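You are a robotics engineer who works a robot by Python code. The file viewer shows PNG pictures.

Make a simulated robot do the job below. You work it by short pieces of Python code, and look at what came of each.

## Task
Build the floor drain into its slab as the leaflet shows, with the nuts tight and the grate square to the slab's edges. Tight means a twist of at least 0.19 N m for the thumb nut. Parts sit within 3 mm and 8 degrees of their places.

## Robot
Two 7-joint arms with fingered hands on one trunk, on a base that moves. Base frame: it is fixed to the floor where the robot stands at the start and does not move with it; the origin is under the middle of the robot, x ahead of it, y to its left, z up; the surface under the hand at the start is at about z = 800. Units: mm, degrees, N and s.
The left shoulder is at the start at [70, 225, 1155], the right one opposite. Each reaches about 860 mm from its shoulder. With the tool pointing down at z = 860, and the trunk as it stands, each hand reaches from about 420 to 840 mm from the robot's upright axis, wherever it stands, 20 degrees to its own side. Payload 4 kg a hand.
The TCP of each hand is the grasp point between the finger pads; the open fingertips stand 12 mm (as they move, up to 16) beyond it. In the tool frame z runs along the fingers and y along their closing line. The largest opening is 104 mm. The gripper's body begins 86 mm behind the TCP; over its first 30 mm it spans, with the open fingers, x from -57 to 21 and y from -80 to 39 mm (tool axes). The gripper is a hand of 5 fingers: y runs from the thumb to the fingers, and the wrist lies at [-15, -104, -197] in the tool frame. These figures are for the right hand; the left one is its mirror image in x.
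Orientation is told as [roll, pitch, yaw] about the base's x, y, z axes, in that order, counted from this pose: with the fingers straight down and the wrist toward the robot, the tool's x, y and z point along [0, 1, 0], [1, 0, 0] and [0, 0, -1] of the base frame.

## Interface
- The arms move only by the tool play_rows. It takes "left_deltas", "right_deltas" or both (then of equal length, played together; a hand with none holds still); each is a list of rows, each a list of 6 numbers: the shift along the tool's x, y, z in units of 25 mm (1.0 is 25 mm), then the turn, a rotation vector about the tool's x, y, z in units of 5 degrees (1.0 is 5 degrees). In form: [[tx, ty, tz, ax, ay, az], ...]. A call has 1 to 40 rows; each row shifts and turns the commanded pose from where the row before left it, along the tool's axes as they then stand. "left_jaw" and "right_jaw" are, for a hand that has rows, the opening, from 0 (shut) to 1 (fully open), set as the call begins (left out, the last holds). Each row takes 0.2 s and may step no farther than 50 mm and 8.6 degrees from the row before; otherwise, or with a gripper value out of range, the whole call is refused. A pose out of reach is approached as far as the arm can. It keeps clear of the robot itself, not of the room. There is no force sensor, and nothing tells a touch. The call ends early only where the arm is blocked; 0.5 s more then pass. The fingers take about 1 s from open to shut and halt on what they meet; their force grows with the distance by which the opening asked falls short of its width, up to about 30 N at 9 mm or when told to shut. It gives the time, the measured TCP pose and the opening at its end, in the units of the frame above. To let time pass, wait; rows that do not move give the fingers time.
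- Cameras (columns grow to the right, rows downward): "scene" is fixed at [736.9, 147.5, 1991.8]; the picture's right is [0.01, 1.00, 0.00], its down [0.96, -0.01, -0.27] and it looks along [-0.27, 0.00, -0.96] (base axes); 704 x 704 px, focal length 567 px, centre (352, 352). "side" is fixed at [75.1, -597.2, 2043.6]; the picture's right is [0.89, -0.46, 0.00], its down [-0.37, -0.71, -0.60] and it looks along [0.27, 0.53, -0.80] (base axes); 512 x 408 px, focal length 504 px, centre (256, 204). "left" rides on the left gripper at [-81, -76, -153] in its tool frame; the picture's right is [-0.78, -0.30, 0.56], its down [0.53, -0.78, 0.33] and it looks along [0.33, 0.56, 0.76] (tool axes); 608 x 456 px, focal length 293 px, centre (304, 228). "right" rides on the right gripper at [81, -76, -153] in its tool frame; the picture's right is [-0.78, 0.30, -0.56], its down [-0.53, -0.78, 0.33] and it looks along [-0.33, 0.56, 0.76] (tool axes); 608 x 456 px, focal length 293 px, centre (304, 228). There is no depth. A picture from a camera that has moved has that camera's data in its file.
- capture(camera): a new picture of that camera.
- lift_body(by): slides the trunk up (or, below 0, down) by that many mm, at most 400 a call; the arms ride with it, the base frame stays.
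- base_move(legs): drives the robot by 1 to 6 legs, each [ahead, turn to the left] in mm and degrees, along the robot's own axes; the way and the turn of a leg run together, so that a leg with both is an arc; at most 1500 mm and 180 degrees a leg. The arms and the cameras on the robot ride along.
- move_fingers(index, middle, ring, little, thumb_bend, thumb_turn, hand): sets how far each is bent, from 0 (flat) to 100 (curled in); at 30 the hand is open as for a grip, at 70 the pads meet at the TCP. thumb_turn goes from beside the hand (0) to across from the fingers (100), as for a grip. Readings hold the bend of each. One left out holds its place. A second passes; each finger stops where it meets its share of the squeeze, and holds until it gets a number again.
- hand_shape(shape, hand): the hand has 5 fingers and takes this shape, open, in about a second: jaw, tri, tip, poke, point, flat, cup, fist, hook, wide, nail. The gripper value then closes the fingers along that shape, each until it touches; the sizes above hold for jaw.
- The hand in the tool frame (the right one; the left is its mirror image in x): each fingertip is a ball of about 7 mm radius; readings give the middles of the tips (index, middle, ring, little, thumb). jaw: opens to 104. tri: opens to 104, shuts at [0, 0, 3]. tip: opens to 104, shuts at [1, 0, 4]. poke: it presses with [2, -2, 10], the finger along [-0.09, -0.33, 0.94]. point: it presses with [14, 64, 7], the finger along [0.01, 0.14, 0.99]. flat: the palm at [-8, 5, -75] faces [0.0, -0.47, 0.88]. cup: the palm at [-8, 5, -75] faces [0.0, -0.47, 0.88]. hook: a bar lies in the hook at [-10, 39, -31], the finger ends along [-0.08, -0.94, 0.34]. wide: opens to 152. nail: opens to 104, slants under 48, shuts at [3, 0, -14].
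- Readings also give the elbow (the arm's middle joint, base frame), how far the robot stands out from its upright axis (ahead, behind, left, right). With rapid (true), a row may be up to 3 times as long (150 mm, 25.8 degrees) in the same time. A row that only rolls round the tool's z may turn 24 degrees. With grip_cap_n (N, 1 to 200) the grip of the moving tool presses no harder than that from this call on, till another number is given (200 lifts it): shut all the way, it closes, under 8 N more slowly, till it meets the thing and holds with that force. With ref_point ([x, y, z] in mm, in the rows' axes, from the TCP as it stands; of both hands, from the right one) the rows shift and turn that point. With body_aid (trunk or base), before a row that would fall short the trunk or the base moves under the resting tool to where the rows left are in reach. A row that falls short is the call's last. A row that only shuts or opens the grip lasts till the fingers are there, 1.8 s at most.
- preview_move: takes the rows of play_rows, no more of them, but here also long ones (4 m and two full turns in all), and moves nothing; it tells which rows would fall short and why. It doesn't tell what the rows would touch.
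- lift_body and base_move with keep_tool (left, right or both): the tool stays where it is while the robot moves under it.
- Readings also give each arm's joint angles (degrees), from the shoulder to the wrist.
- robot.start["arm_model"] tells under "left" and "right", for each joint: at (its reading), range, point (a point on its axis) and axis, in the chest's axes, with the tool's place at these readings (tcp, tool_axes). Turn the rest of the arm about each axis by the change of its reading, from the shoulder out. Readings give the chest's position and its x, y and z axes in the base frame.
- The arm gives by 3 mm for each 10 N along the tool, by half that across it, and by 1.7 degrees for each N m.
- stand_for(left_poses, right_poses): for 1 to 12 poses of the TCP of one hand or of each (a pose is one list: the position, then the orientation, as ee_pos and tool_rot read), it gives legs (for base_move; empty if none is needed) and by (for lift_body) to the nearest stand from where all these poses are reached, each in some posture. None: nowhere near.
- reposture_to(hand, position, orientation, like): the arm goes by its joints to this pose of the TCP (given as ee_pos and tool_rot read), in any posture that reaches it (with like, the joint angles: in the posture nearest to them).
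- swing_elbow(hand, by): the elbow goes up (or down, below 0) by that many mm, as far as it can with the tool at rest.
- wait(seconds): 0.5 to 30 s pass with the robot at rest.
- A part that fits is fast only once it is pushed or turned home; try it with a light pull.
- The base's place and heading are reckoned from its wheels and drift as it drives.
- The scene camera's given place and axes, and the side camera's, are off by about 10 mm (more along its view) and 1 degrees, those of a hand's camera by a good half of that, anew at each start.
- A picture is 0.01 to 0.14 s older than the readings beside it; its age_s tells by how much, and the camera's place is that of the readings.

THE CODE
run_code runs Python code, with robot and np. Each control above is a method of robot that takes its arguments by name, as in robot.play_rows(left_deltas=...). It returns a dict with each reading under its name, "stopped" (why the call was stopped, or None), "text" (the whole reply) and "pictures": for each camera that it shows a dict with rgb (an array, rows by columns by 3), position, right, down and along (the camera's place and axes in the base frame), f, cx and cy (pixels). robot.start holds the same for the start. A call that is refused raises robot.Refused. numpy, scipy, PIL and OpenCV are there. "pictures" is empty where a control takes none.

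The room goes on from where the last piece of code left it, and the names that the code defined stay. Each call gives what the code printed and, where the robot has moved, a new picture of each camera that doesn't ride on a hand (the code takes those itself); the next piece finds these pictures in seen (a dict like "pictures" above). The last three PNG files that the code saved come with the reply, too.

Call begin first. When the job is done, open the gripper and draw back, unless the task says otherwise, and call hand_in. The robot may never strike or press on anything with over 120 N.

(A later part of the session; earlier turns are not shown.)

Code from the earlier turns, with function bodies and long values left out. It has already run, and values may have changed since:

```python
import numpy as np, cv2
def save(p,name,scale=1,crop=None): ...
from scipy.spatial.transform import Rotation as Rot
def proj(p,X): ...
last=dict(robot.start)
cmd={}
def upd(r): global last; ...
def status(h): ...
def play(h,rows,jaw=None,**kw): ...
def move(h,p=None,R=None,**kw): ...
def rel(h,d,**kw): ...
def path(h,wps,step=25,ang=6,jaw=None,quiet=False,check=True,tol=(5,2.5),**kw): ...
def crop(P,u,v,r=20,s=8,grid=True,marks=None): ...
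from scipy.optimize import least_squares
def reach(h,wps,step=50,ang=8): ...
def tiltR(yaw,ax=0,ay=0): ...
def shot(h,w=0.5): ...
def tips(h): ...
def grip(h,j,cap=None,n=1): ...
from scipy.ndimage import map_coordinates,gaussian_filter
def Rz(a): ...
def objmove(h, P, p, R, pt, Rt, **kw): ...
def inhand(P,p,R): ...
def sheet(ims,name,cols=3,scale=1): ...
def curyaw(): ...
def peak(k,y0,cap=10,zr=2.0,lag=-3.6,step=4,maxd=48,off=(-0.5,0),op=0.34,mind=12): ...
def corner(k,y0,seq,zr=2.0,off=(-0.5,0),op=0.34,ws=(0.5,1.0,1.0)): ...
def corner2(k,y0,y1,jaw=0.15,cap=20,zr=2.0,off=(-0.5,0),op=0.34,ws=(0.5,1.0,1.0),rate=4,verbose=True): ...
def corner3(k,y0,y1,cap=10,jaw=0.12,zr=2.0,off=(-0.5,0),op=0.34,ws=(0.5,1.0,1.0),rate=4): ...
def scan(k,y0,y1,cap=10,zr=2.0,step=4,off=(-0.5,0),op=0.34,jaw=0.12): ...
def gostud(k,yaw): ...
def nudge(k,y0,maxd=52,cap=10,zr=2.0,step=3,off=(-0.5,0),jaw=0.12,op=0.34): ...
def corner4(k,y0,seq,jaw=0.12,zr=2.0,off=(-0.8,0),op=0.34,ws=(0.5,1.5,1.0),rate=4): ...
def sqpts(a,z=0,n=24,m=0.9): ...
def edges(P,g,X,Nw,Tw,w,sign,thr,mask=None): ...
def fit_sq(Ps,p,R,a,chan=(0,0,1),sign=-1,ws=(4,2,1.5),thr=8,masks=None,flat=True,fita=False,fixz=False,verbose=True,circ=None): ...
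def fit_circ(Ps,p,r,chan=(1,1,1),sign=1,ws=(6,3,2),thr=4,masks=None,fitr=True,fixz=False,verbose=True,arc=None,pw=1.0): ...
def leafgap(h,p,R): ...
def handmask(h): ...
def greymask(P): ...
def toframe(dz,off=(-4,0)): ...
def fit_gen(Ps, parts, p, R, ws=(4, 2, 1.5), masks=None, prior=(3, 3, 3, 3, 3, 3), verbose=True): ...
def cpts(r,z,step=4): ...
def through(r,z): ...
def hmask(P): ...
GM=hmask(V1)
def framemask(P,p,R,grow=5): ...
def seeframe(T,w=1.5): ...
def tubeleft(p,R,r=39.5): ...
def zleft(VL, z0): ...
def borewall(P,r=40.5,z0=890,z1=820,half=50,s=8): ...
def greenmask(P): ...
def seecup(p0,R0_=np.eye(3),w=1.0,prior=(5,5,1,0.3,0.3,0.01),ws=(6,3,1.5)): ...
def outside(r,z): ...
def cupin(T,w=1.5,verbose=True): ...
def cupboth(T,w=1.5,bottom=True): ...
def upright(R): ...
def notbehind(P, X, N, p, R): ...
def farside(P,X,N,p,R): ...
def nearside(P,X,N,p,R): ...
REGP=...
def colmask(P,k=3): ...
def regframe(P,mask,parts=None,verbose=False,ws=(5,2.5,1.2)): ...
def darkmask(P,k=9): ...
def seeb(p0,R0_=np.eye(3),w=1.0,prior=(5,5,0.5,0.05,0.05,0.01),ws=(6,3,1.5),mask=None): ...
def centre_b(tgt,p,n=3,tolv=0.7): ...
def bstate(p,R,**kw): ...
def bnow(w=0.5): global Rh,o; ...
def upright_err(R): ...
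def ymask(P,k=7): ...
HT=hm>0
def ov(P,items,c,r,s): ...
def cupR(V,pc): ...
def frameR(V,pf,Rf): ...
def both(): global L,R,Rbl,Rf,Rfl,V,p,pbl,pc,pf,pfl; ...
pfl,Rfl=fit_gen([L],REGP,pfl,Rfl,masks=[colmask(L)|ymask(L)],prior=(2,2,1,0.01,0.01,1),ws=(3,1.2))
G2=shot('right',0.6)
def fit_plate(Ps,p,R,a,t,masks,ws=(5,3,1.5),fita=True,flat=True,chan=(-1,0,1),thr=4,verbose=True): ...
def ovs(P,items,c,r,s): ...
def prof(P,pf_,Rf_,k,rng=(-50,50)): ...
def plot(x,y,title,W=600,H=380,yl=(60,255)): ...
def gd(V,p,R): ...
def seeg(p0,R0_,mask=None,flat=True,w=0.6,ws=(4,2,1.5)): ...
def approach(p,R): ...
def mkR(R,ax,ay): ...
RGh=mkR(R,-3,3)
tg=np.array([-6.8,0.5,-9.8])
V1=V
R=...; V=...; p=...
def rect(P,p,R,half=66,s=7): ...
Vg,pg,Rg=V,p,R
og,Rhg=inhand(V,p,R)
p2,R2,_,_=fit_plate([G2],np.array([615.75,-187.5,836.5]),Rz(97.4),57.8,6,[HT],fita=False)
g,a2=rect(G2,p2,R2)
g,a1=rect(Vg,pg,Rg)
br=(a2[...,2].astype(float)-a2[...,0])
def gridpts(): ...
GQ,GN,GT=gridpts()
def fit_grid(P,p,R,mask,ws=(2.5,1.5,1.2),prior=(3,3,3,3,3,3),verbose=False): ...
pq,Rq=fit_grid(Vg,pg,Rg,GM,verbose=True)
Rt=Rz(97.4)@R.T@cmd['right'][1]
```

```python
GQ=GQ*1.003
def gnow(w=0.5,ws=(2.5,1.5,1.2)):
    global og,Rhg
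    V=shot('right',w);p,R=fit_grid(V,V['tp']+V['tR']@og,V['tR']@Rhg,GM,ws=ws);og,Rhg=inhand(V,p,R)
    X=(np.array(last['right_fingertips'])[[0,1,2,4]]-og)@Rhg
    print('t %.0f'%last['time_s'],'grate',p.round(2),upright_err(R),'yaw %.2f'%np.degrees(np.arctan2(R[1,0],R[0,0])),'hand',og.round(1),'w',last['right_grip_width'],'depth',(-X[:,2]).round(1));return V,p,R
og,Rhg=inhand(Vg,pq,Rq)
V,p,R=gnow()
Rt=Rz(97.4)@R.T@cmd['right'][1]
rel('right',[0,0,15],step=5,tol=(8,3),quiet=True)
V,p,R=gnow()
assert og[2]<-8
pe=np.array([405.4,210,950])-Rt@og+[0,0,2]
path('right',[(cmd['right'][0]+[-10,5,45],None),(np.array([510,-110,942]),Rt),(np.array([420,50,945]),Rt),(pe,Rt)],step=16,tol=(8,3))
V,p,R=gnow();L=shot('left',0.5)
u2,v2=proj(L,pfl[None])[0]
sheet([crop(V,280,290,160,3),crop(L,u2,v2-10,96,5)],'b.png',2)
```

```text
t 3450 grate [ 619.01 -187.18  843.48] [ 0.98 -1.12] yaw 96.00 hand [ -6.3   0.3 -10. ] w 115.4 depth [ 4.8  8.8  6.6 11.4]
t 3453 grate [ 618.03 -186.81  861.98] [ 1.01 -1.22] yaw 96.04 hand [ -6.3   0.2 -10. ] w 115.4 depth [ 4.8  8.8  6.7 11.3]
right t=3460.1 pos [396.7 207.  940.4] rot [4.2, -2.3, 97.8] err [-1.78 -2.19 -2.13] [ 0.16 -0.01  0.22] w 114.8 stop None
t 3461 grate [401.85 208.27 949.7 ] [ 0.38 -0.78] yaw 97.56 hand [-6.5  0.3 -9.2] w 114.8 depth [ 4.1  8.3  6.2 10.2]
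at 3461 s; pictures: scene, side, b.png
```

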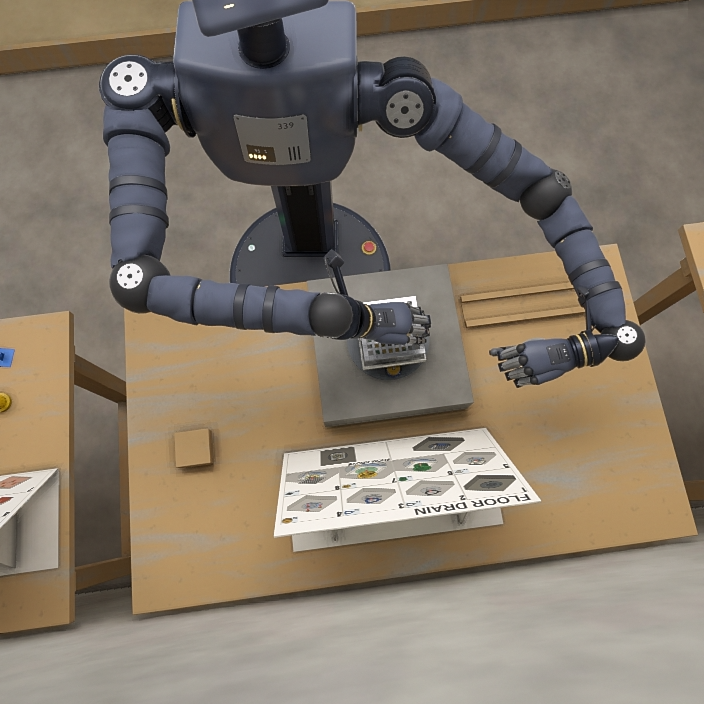

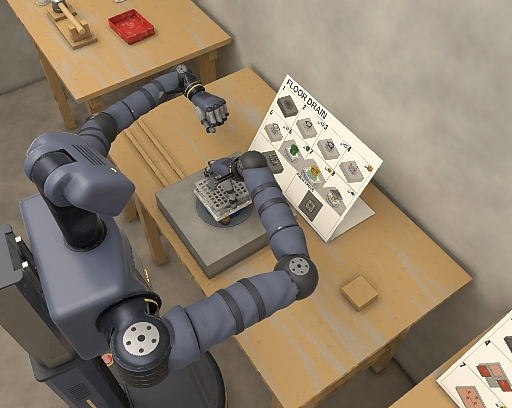

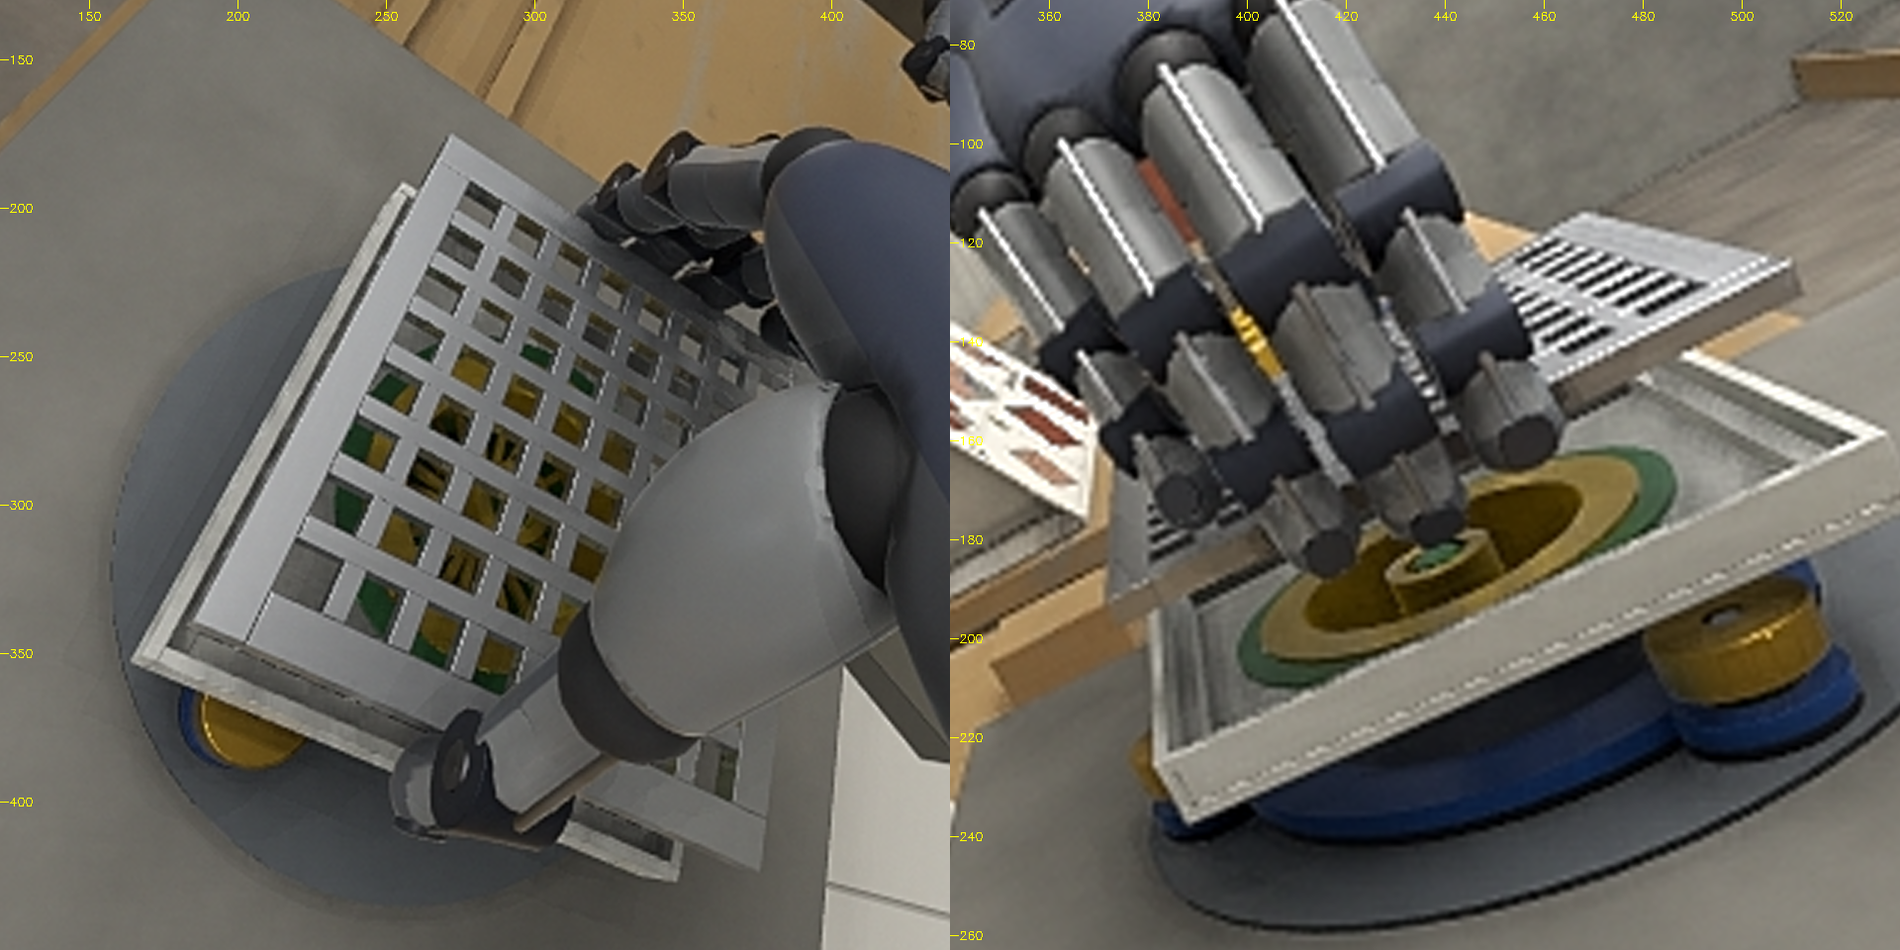

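```python
def platemask(P,p,R,k=5):
    C=np.array([[sx*58,sy*58,z] for sx in(-1,1) for sy in(-1,1) for z in(0,-6)]);m=np.zeros((456,608),np.uint8)
    cv2.fillConvexPoly(m,cv2.convexHull(proj(P,p+C@R.T).astype(np.int32)),1);return cv2.dilate(m,np.ones((k,k),np.uint8))>0
print([(len(b[0]),np.abs(b[0][0][:2]).max().round(1),b[0][0][2].round(1),b[3],b[4],b[5],b[6]) for b in REGP])
GM2=GM.copy();GM2[340:425,245:330]=True
def frameG(V,p,R,pf,Rf,ws=(3,2,1.2),verbose=False):
    return fit_gen([V],REGP,pf,Rf,masks=[GM2|platemask(V,p,R)|colmask(V)],prior=(3,3,0.7,0.01,0.01,0.5),ws=ws,verbose=verbose)
pf,Rf=frameG(V,p,R,np.array([405.3,210.0,918.2]),Rz(7.4),ws=(5,3,1.2),verbose=True)
print('off',p-pf)
pl=pfl+(p-pf)
sheet([ovs(V,[(pf,Rf,62.1,0),(pf,Rf,59.2,0),(p,R,58,0),(p,R,58,-6)],pf,120,4),ovs(L,[(pfl,Rfl,62.1,0),(pl,R,58,0),(pl,R,58,-6)],pfl+[0,0,10],96,5)],'b.png',2)
```

```text
[(96, np.float64(62.1), np.float64(0.0), (1, 1, 1), -1, 6, <function farside at 0x7f6605247600>), (96, np.float64(59.1), np.float64(0.0), (1, 1, 1), 1, 6, <function farside at 0x7f6605247600>), (90, np.float64(36.2), np.float64(-10.9), (1, 1, 1), 1, 12, None), (120, np.float64(84.3), np.float64(-41.8), (1, 0, -1), 1, 1.2, <function <lambda> at 0x7f6605244400>), (120, np.float64(84.3), np.float64(-43.3), (1, 0, -1), 1, 1.2, <function <lambda> at 0x7f66052465c0>)]
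fit [404.52 209.23 917.62] [ 0.   -0.    7.59] n [1, 0, 0, 24, 26] med 0.15
off [-2.68 -0.96 32.08]
at 3461 s; pictures: b.png
```

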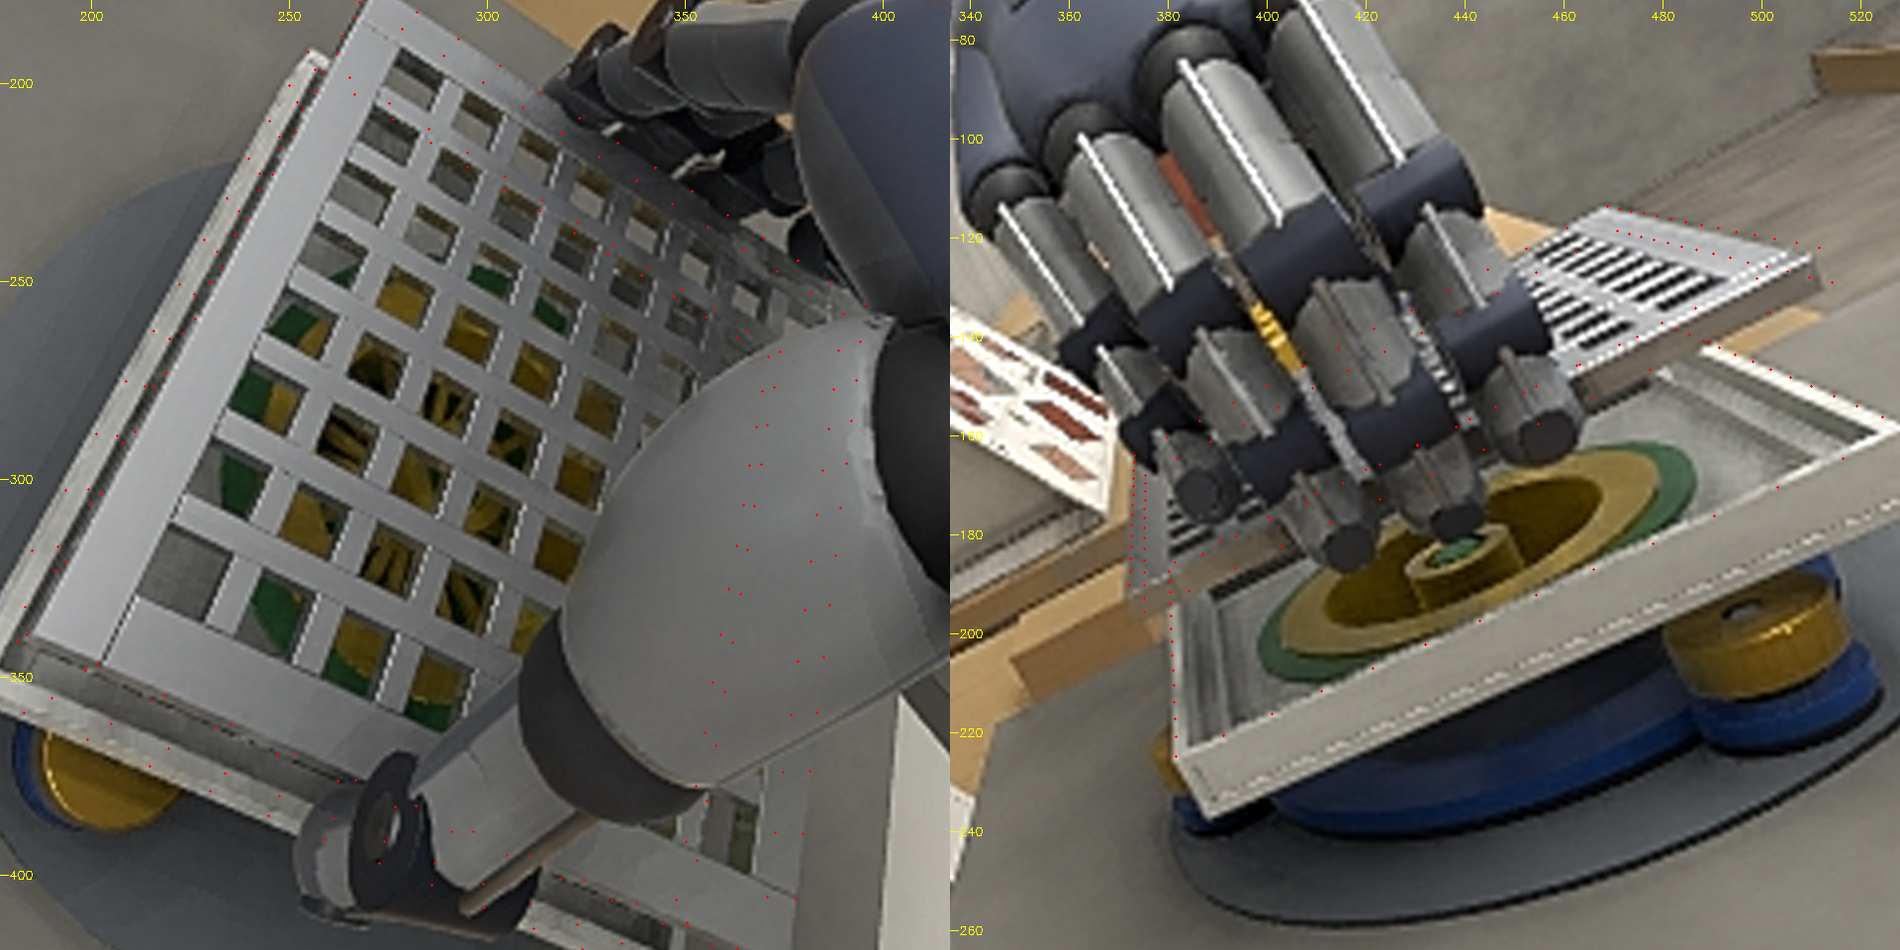

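```python
def cedges(P,X,Tw,w,mask,thr=8):
    img=np.asarray(P['rgb']).astype(float)
    m=proj(P,X);tt=proj(P,X+Tw*0.5)-m;n=np.stack([tt[:,1],-tt[:,0]],1);n/=np.linalg.norm(n,axis=1)[:,None];t=np.stack([-n[:,1],n[:,0]],1)
    mi=np.clip(m.astype(int),0,[607,455]);ok=~mask[mi[:,1],mi[:,0]]
    ss=np.arange(-w,w+.01,.25);d=0
    for c in range(3):
        pr=0
        for k in (-1,0,1):
            Z=m[:,None]+k*t[:,None]+ss[None,:,None]*n[:,None];pr=pr+map_coordinates(img[...,c],[Z[...,1]-.5,Z[...,0]-.5],order=1,mode='nearest')/3
        d=d+np.gradient(gaussian_filter(pr,(0,1.5)),.25,axis=1)**2
    d=np.sqrt(d);j=d.argmax(1);ok&=(j>0)&(j<len(ss)-1)&(d.max(1)>thr)
    return ok,m+ss[j][:,None]*n,n
def sqsel(P,p,R,a,z,near,n=30,m=0.95):
    Q,N,T=sqpts(a,z,n,m);s=np.einsum('ij,ij->i',N@R.T,P['position']-(p+Q@R.T))>0
    s=s if near else ~s;return Q[s],T[s]
aP=58.1
def fit_lines(P,p,R,QT,mask,ws,prior,ret=False):
    p0=np.array(p,float);R0_=np.array(R);x=np.zeros(6);Q=np.vstack([q for q,t in QT]);T=np.vstack([t for q,t in QT])
    pose=lambda x:(p0+x[:3],Rot.from_rotvec(np.radians(x[3:6])).as_matrix()@R0_)
    for w in ws:
        p,R=pose(x);ok,e,n=cedges(P,p+Q@R.T,T@R.T,w,mask)
        def res(x):
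            p,R=pose(x);return np.concatenate([np.einsum('ij,ij->i',proj(P,p+Q[ok]@R.T)-e[ok],n[ok]),x/np.array(prior)*0.6])
        s=least_squares(res,x,loss='soft_l1',f_scale=0.3);x=s.x
    p,R=pose(x)
    if ret: return p,R,e[ok],np.median(np.abs(s.fun))
    return p,R
def flangeQT(P,pf):
    a=np.radians(np.arange(0,360,3));U=np.stack([np.cos(a),np.sin(a),0*a],1);Q=84.3*U+[0,0,-41.8]
    Q[np.einsum('ij,ij->i',U,P['position']-(pf+Q))>0,2]-=1.5
    return Q,np.cross([0,0,1],U)
def frameG(V,p,R,pf,Rf,ws=(2.5,1.5,1.2)):
    mk=GM2|platemask(V,p,R,3)|ymask(V,3)
    QT=[sqsel(V,pf,Rf,59.15,0,True),sqsel(V,pf,Rf,62.1,-14,True)]
    Q,T=flangeQT(V,pf);mm=proj(V,pf+Q);keep=(mm[:,0]<235)|(mm[:,1]>400);QT.append((Q[keep]@Rf,T[keep]@Rf))
    return fit_lines(V,pf,Rf,QT,mk,ws,(3,3,0.7,0.01,0.01,0.5),ret=True)
def handL(L):
    tp=cmd['right'][0];Rr=cmd['right'][1];m=np.zeros((456,608),np.uint8)
    C=np.array([[x,y,z] for x in(-53,16) for y in(55,75) for z in(-90,9)]);cv2.fillConvexPoly(m,cv2.convexHull(proj(L,tp+C@Rr.T).astype(np.int32)),1);return m>0
def plateL(L,p,R,ws=(2.5,1.5,1.2),prior=(3,0.3,1,0.5,0.5,0.15)):
    QT=[sqsel(L,p,R,aP,0,False),sqsel(L,p,R,aP,-6,True)]
    C=np.array([[-1,-1],[-1,1],[1,1],[1,-1]])*aP;d=[np.linalg.norm(p+R@[c[0],c[1],0]-L['position']) for c in C]
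    for i in np.argsort(d)[:2]: QT.append((np.array([[*C[i],z] for z in(-1.5,-2.5,-3.5,-4.5)]),np.tile([0,0,1.],(4,1))))
    return fit_lines(L,p,R,QT,handL(L),ws,prior,ret=True)
pf,Rf,ef,md=frameG(V,p,R,pf,Rf);print('frame',pf,Rot.from_matrix(Rf).as_euler('xyz',degrees=True),len(ef),md,'off',p-pf)
pfl,Rfl=fit_gen([L],REGP,pfl,Rfl,masks=[colmask(L)|ymask(L)|handL(L)|platemask(L,pl,R)],prior=(0.5,0.3,0.5,0.01,0.01,0.1),ws=(2,1.2))
pl,Rl,el,md=plateL(L,pfl+(p-pf),R);print('left off',pl-pfl,Rot.from_matrix(Rl).as_euler('xyz',degrees=True),len(el),md)
sheet([crop(V,250,300,120,4,marks=ef),crop(L,440,165,96,5,marks=el)],'b.png',2)
```

```text
frame [404.58 209.82 917.78] [-0.   0.   7.6] 93 0.11166439467252068 off [-2.73 -1.55 31.92]
fit [405.76 208.37 918.36] [0.   0.   7.29] n [30, 32, 15, 12, 49] med 0.18
left off [-1.59 -1.24 31.32] [-0.57  0.34 97.47] 65 0.19060228123186562
at 3461 s; pictures: b.png
```

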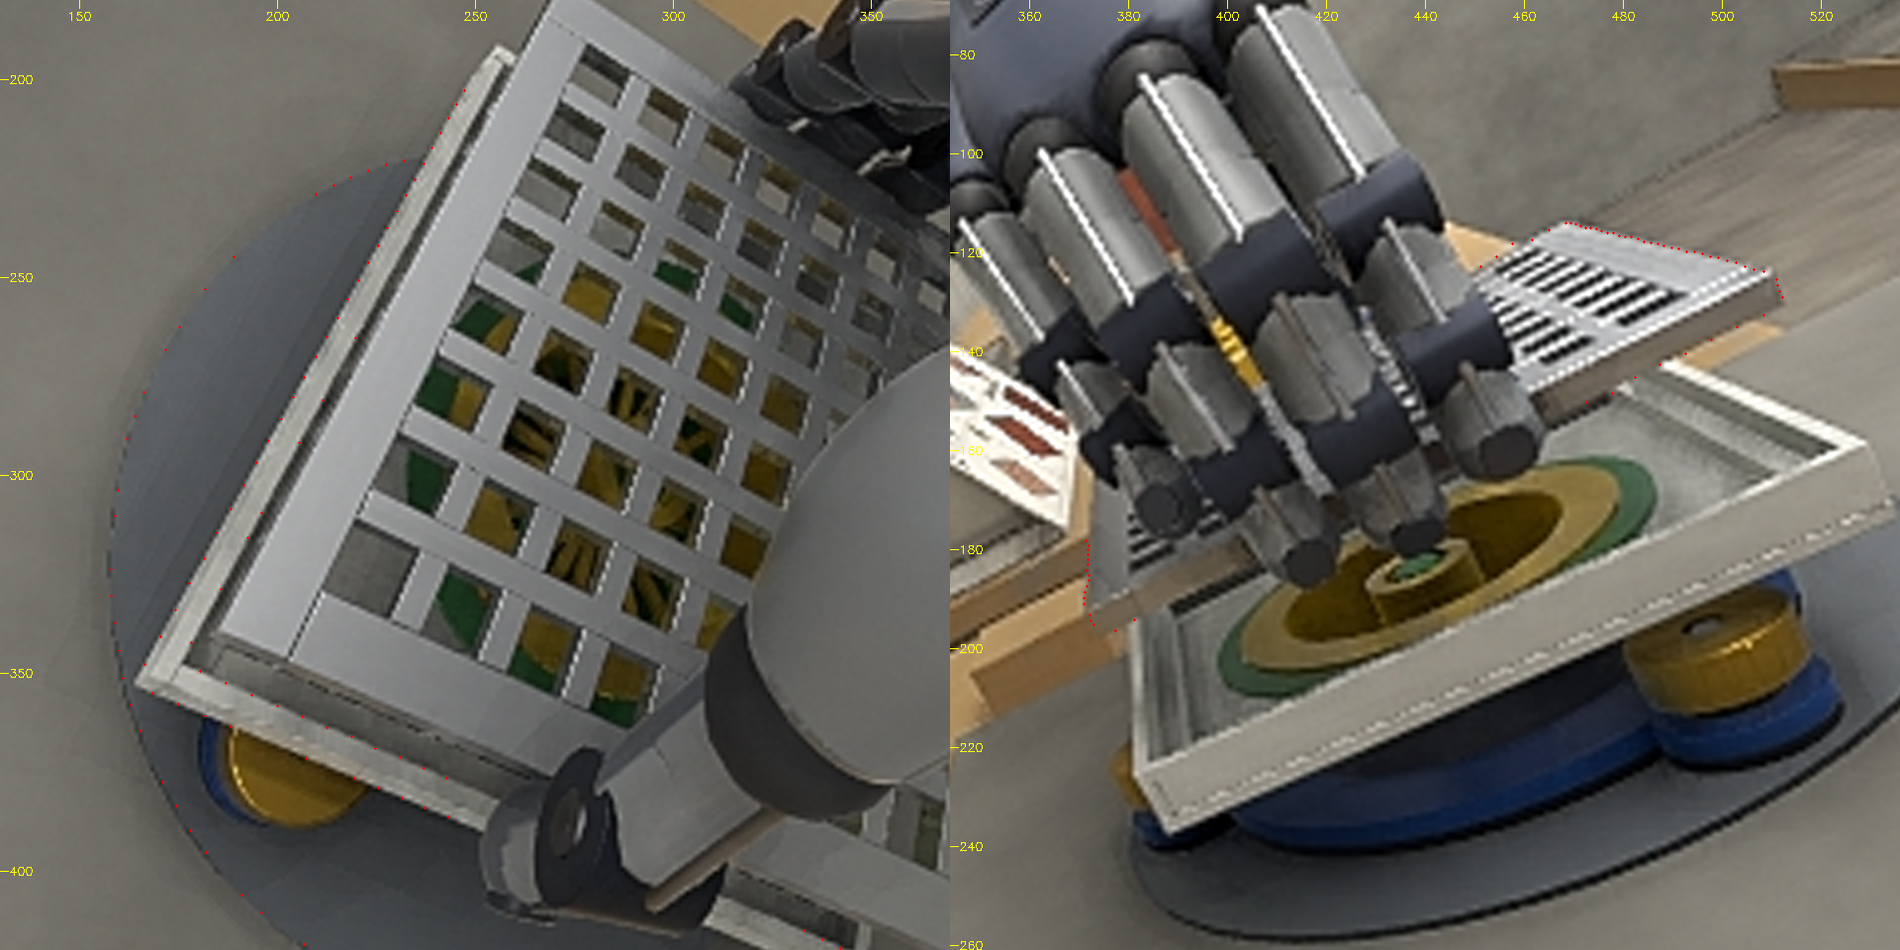

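```python
def fuse(a,Pa,b,Pb,c):
    W=0;s=0
    for d,P,sp,sl in((a,Pa,0.25,1.5),(b,Pb,0.35,4.0)):
        l=P['position']-c;l/=np.linalg.norm(l);Wi=(np.eye(3)-np.outer(l,l))/sp**2+np.outer(l,l)/sl**2;W=W+Wi;s=s+Wi@d
    return np.linalg.solve(W,s)
yawof=lambda R:np.degrees(np.arctan2(R[1,0],R[0,0]))
def gboth(show=False):
    global V,p,R,L,pf,Rf,pfl,Rfl,pl,Rl,ef,el
    V,p,R=gnow();L=shot('left',0.5)
    pf,Rf,ef,md=frameG(V,p,R,pf,Rf);a=p-pf
    pl,Rl,el,md2=plateL(L,pfl+a+[0.6,0.5,-0.6],R);b=pl-pfl;d=fuse(a,V,b,L,p)
    print('   right',a,'left',b,'fused',d,'dyaw %.2f %.2f'%(yawof(R)-90-yawof(Rf),yawof(Rl)-90-yawof(Rfl)),upright_err(Rl),len(ef),len(el),round(md,2),round(md2,2))
    return d
d=fuse(p-pf,V,pl-pfl,L,p);print(d)
Rw=Rot.from_euler('x',-0.4,degrees=True).as_matrix()@Rz(yawof(Rf)+90)
objmove('right',V,p,R,p-d+[0,0,22],Rw,step=3,ang=1,quiet=True)
d=gboth()
sheet([crop(V,250,300,120,4,marks=ef),crop(L,440,165,96,5,marks=el)],'b.png',2)
```

```text
[-2.12 -1.05 31.21]
t 3463 grate [405.19 210.01 941.97] [-0.78 -0.12] yaw 97.58 hand [-6.5  0.4 -9.1] w 114.8 depth [ 4.1  8.3  6.1 10.2]
   right [ 0.12  0.29 23.95] left [ 0.75  1.39 22.77] fused [ 0.67  1.01 22.73] dyaw -0.01 0.18 [-1.13 -0.02] 107 66 0.04 0.22
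at 3463 s; pictures: scene, side, b.png
```

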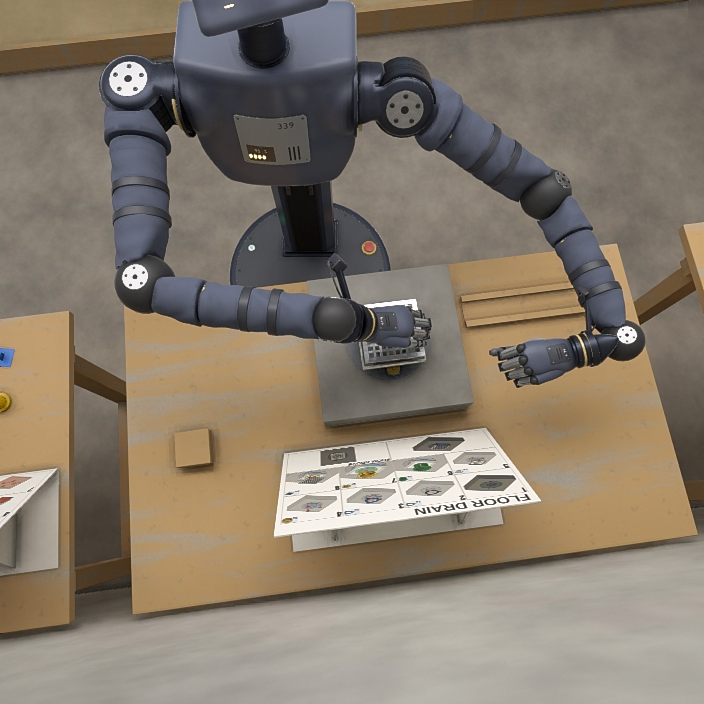

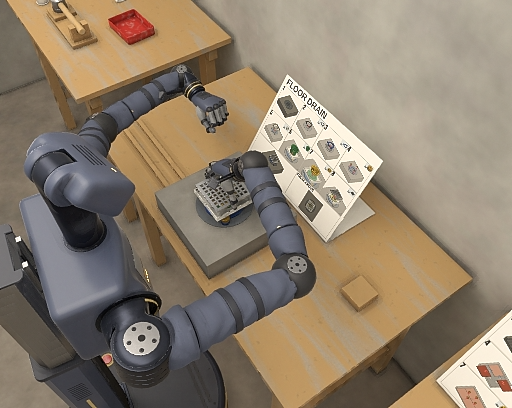

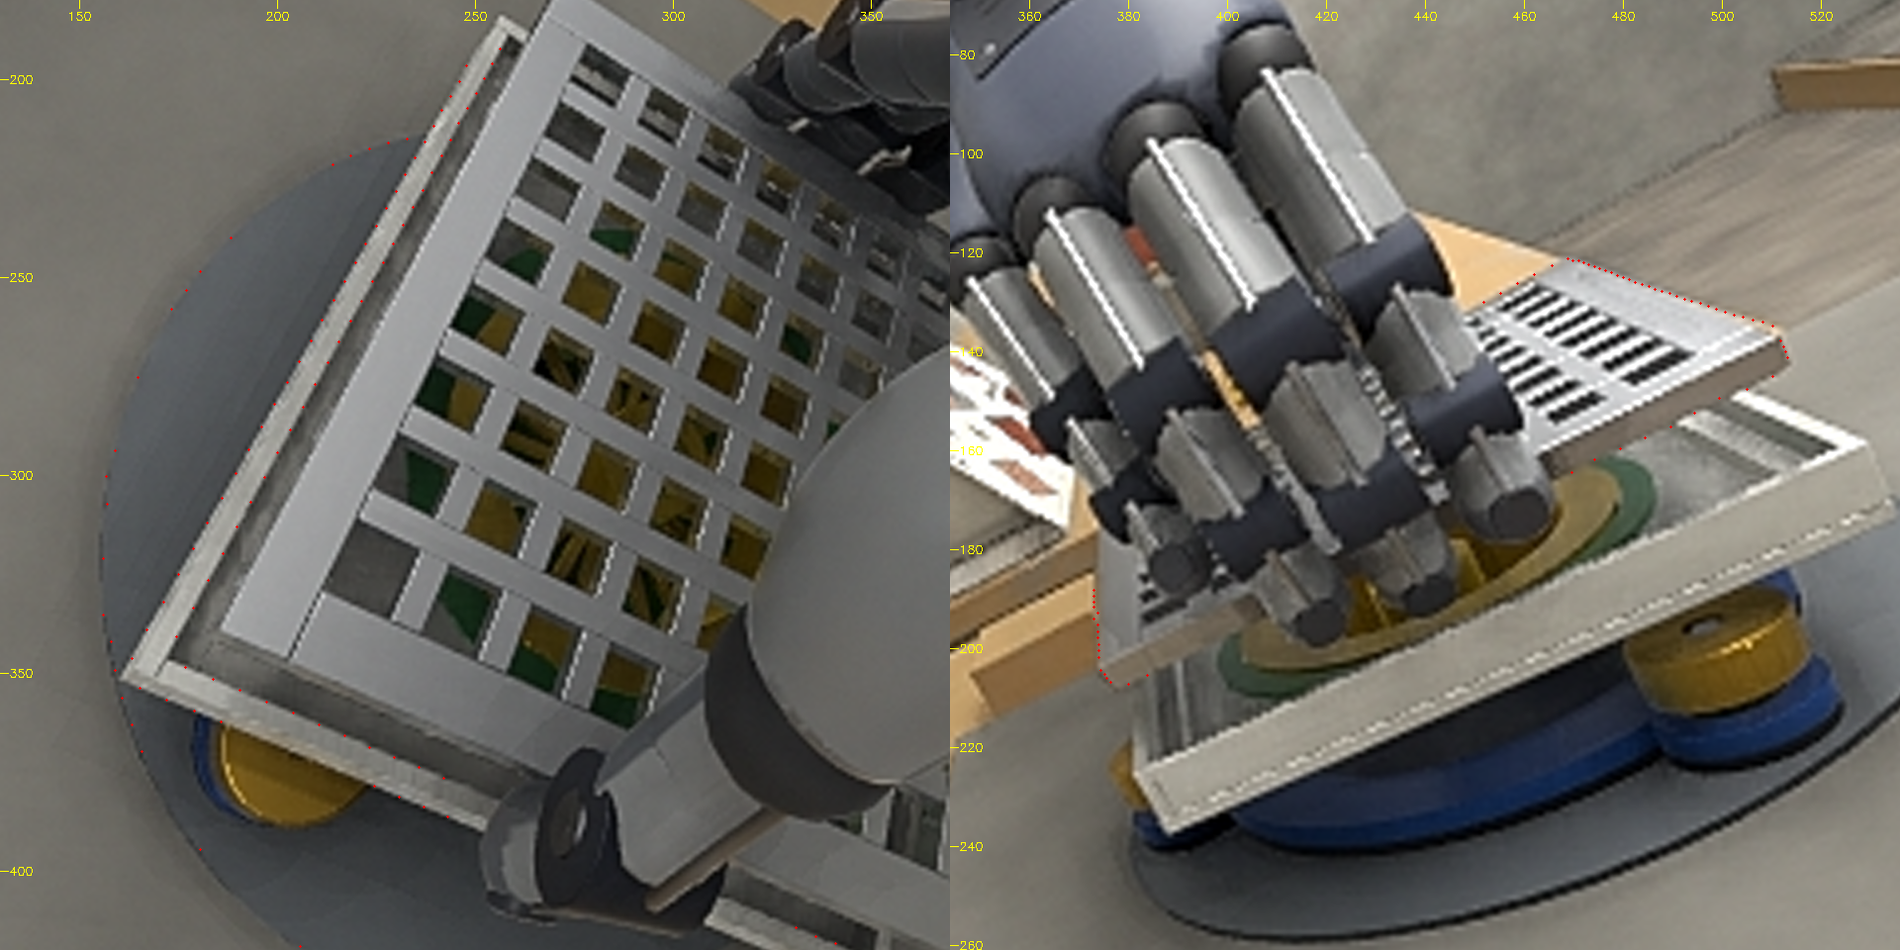

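```python
for i in range(6):
    e=np.array([0,0,17.6])-d
    if i and np.abs(e[:2]).max()<0.4 and abs(e[2])<0.9: break
    k=1.0 if i==0 else 0.8
    rel('right',e*k,step=1.5,quiet=True)
    d=gboth()
    if og[2]>-7: break
status('right')
sheet([crop(V,250,300,120,4,marks=ef),crop(L,440,165,96,5,marks=el)],'b.png',2)
```

```text
t 3465 grate [404.7  210.45 936.07] [-0.79 -0.24] yaw 97.40 hand [-6.4  0.2 -9.3] w 115.0 depth [ 4.1  8.4  6.7 10.4]
   right [-0.24  0.33 18.09] left [ 0.47  1.68 18.16] fused [ 0.15  0.59 17.73] dyaw -0.23 -0.15 [-1.36 -0.19] 117 66 0.04 0.2
t 3466 grate [404.69 210.54 936.2 ] [-0.8 -0.2] yaw 97.41 hand [-6.3  0.2 -9.3] w 115.0 depth [ 4.2  8.4  6.7 10.4]
   right [-0.26  0.37 18.09] left [ 0.54  1.3  18.05] fused [ 0.15  0.63 17.72] dyaw -0.22 -0.21 [-1.32 -0.1 ] 117 66 0.04 0.14
t 3468 grate [404.49 208.96 936.09] [-0.76 -0.35] yaw 97.41 hand [-6.4  0.3 -9.2] w 115.0 depth [ 4.1  8.3  6.7 10.3]
   right [-0.62 -0.93 17.58] left [-0.15 -0.04 16.99] fused [-0.26 -0.5  16.87] dyaw -0.24 -0.60 [-0.82 -0.07] 117 65 0.08 0.11
t 3469 grate [404.41 209.52 936.69] [-0.79 -0.36] yaw 97.39 hand [-6.4  0.3 -9.2] w 115.0 depth [ 4.1  8.3  6.7 10.3]
   right [-0.15 -0.54 18.2 ] left [ 0.44  0.35 18.2 ] fused [ 0.16 -0.34 17.91] dyaw -0.24 -0.16 [-1.31 -0.32] 114 65 0.09 0.14
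right t=3469.7 pos [397.8 208.4 927.8] rot [4.9, -1.2, 97.9] err [-1.99 -0.13 -0.88] [-0.24 -0.24  0.31] w 115.0 stop None
at 3470 s; pictures: scene, side, b.png
```

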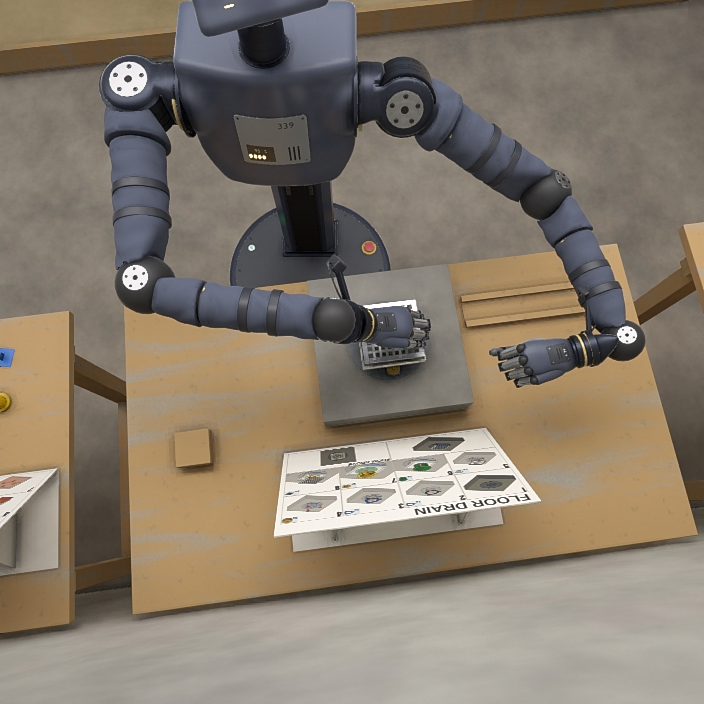

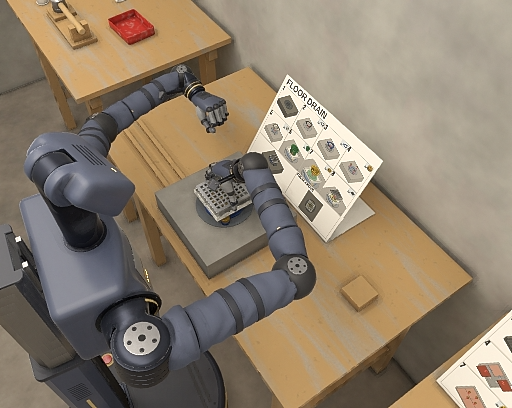

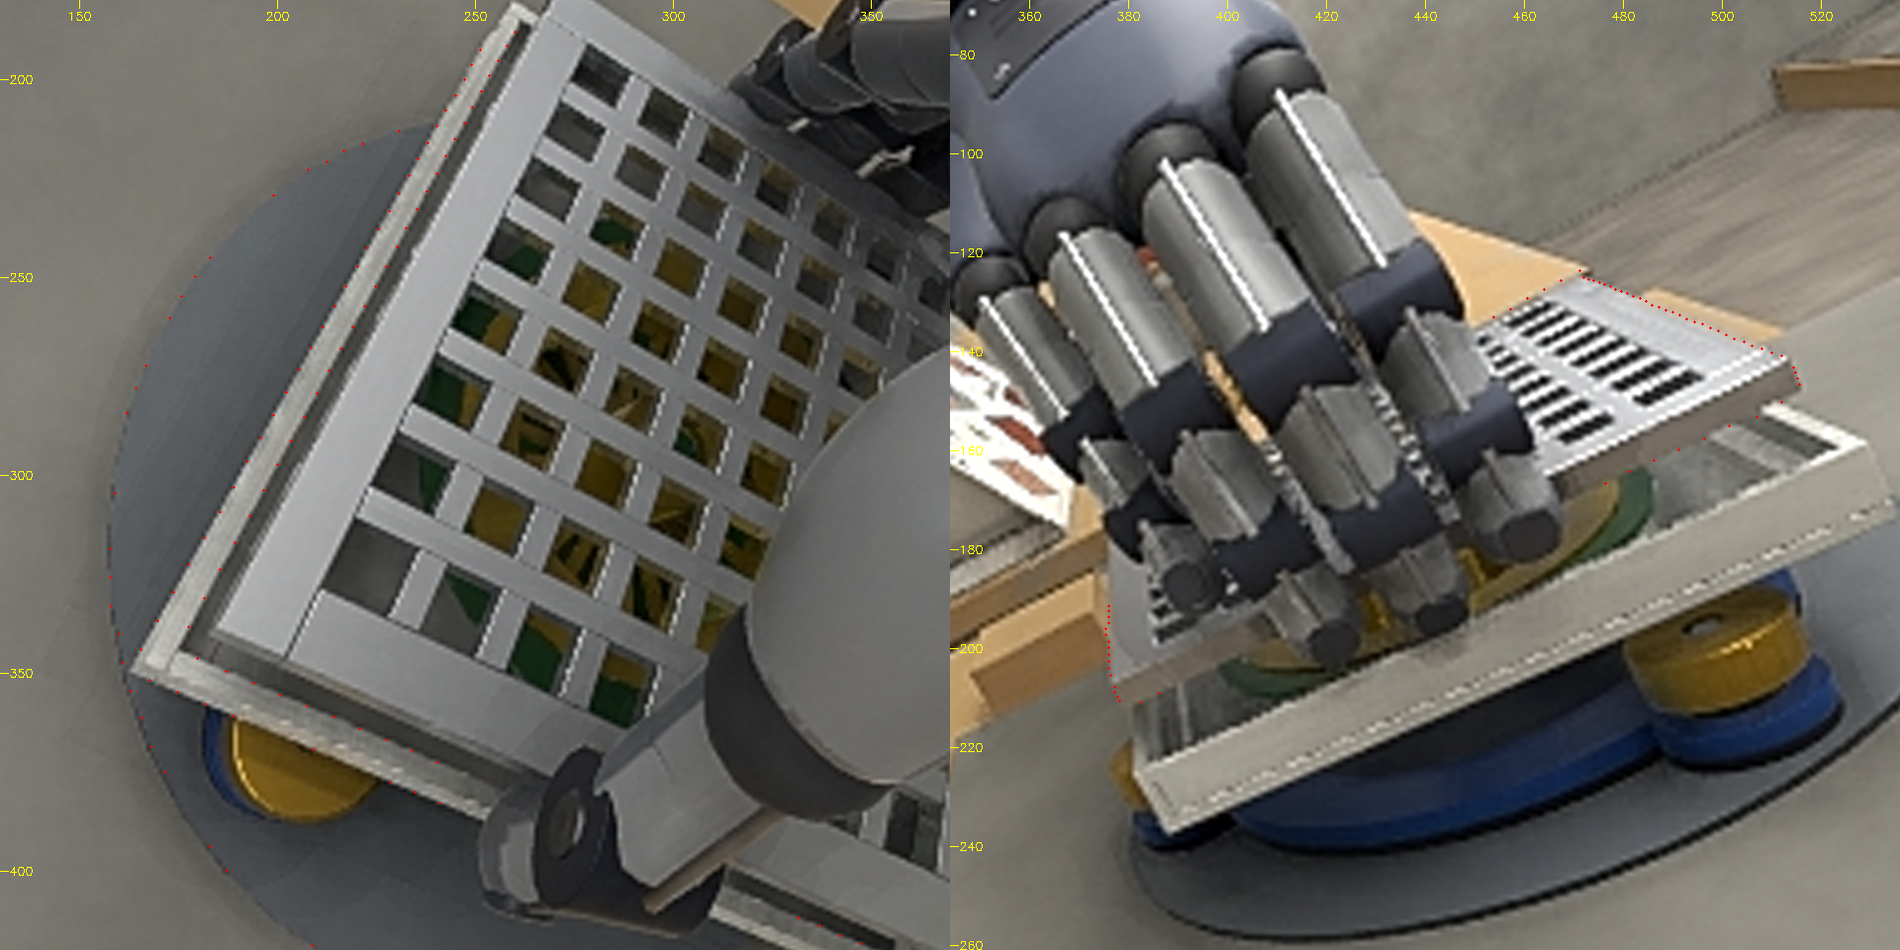

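```python
ims=[]
for cap in (5,3.5,2.5,1.5,1):
    play('right',[[0]*6]*4,grip_cap_n=cap)
    try: d=gboth()
    except Exception as ex: print(ex)
    ims.append(crop(L,440,175,75,4))
    if abs(og[2]+9.2)>1.5 or last['right_grip_width']<111 or np.abs(upright_err(R)).max()>2.5: break
print(cap);tips('right')
sheet(ims,'a.png',3)
sheet([crop(V,280,290,160,3),crop(L,440,165,96,5)],'b.png',2)
```

```text
t 3471 grate [404.54 209.36 936.07] [-0.69  0.05] yaw 97.48 hand [-6.5  0.1 -8.7] w 114.1 depth [3.8 7.9 6.2 9.2]
   right [-0.01 -0.61 17.04] left [ 0.6  -0.12 17.43] fused [ 0.21 -0.61 17.12] dyaw -0.13 0.01 [-1.19  0.26] 113 66 0.07 0.17
t 3473 grate [404.76 208.81 936.55] [-1.09  1.26] yaw 97.60 hand [-6.6 -0.5 -9.2] w 116.8 depth [ 4.8  8.1  6.3 10.1]
   right [ 0.2  -1.2  17.54] left [ 0.96 -0.64 17.81] fused [ 0.51 -1.12 17.49] dyaw -0.02 -0.02 [-1.51  1.55] 112 66 0.07 0.21
t 3475 grate [404.45 207.   939.  ] [-1.17  0.78] yaw 98.22 hand [ -5.6  -1.4 -12. ] w 107.5 depth [ 9.1 12.2 10.3 14.6]
   right [-0.98 -2.29 21.12] left [-1.95 -1.89 19.39] fused [-1.04 -1.68 19.9 ] dyaw 0.85 0.92 [ 0.14 -0.22] 105 45 0.17 0.18
2.5
wide w 106.4 bend [28.0, 29.0, 29.0, 28.0, 27.0, 97.0]
[[6.2, 60.8, 1.8], [-11.2, 62.7, 2.6], [-27.6, 62.0, -0.4], [-43.4, 58.5, -20.4], [-0.1, -62.2, 0.5]]
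at 3476 s; pictures: scene, side, a.png, b.png
```

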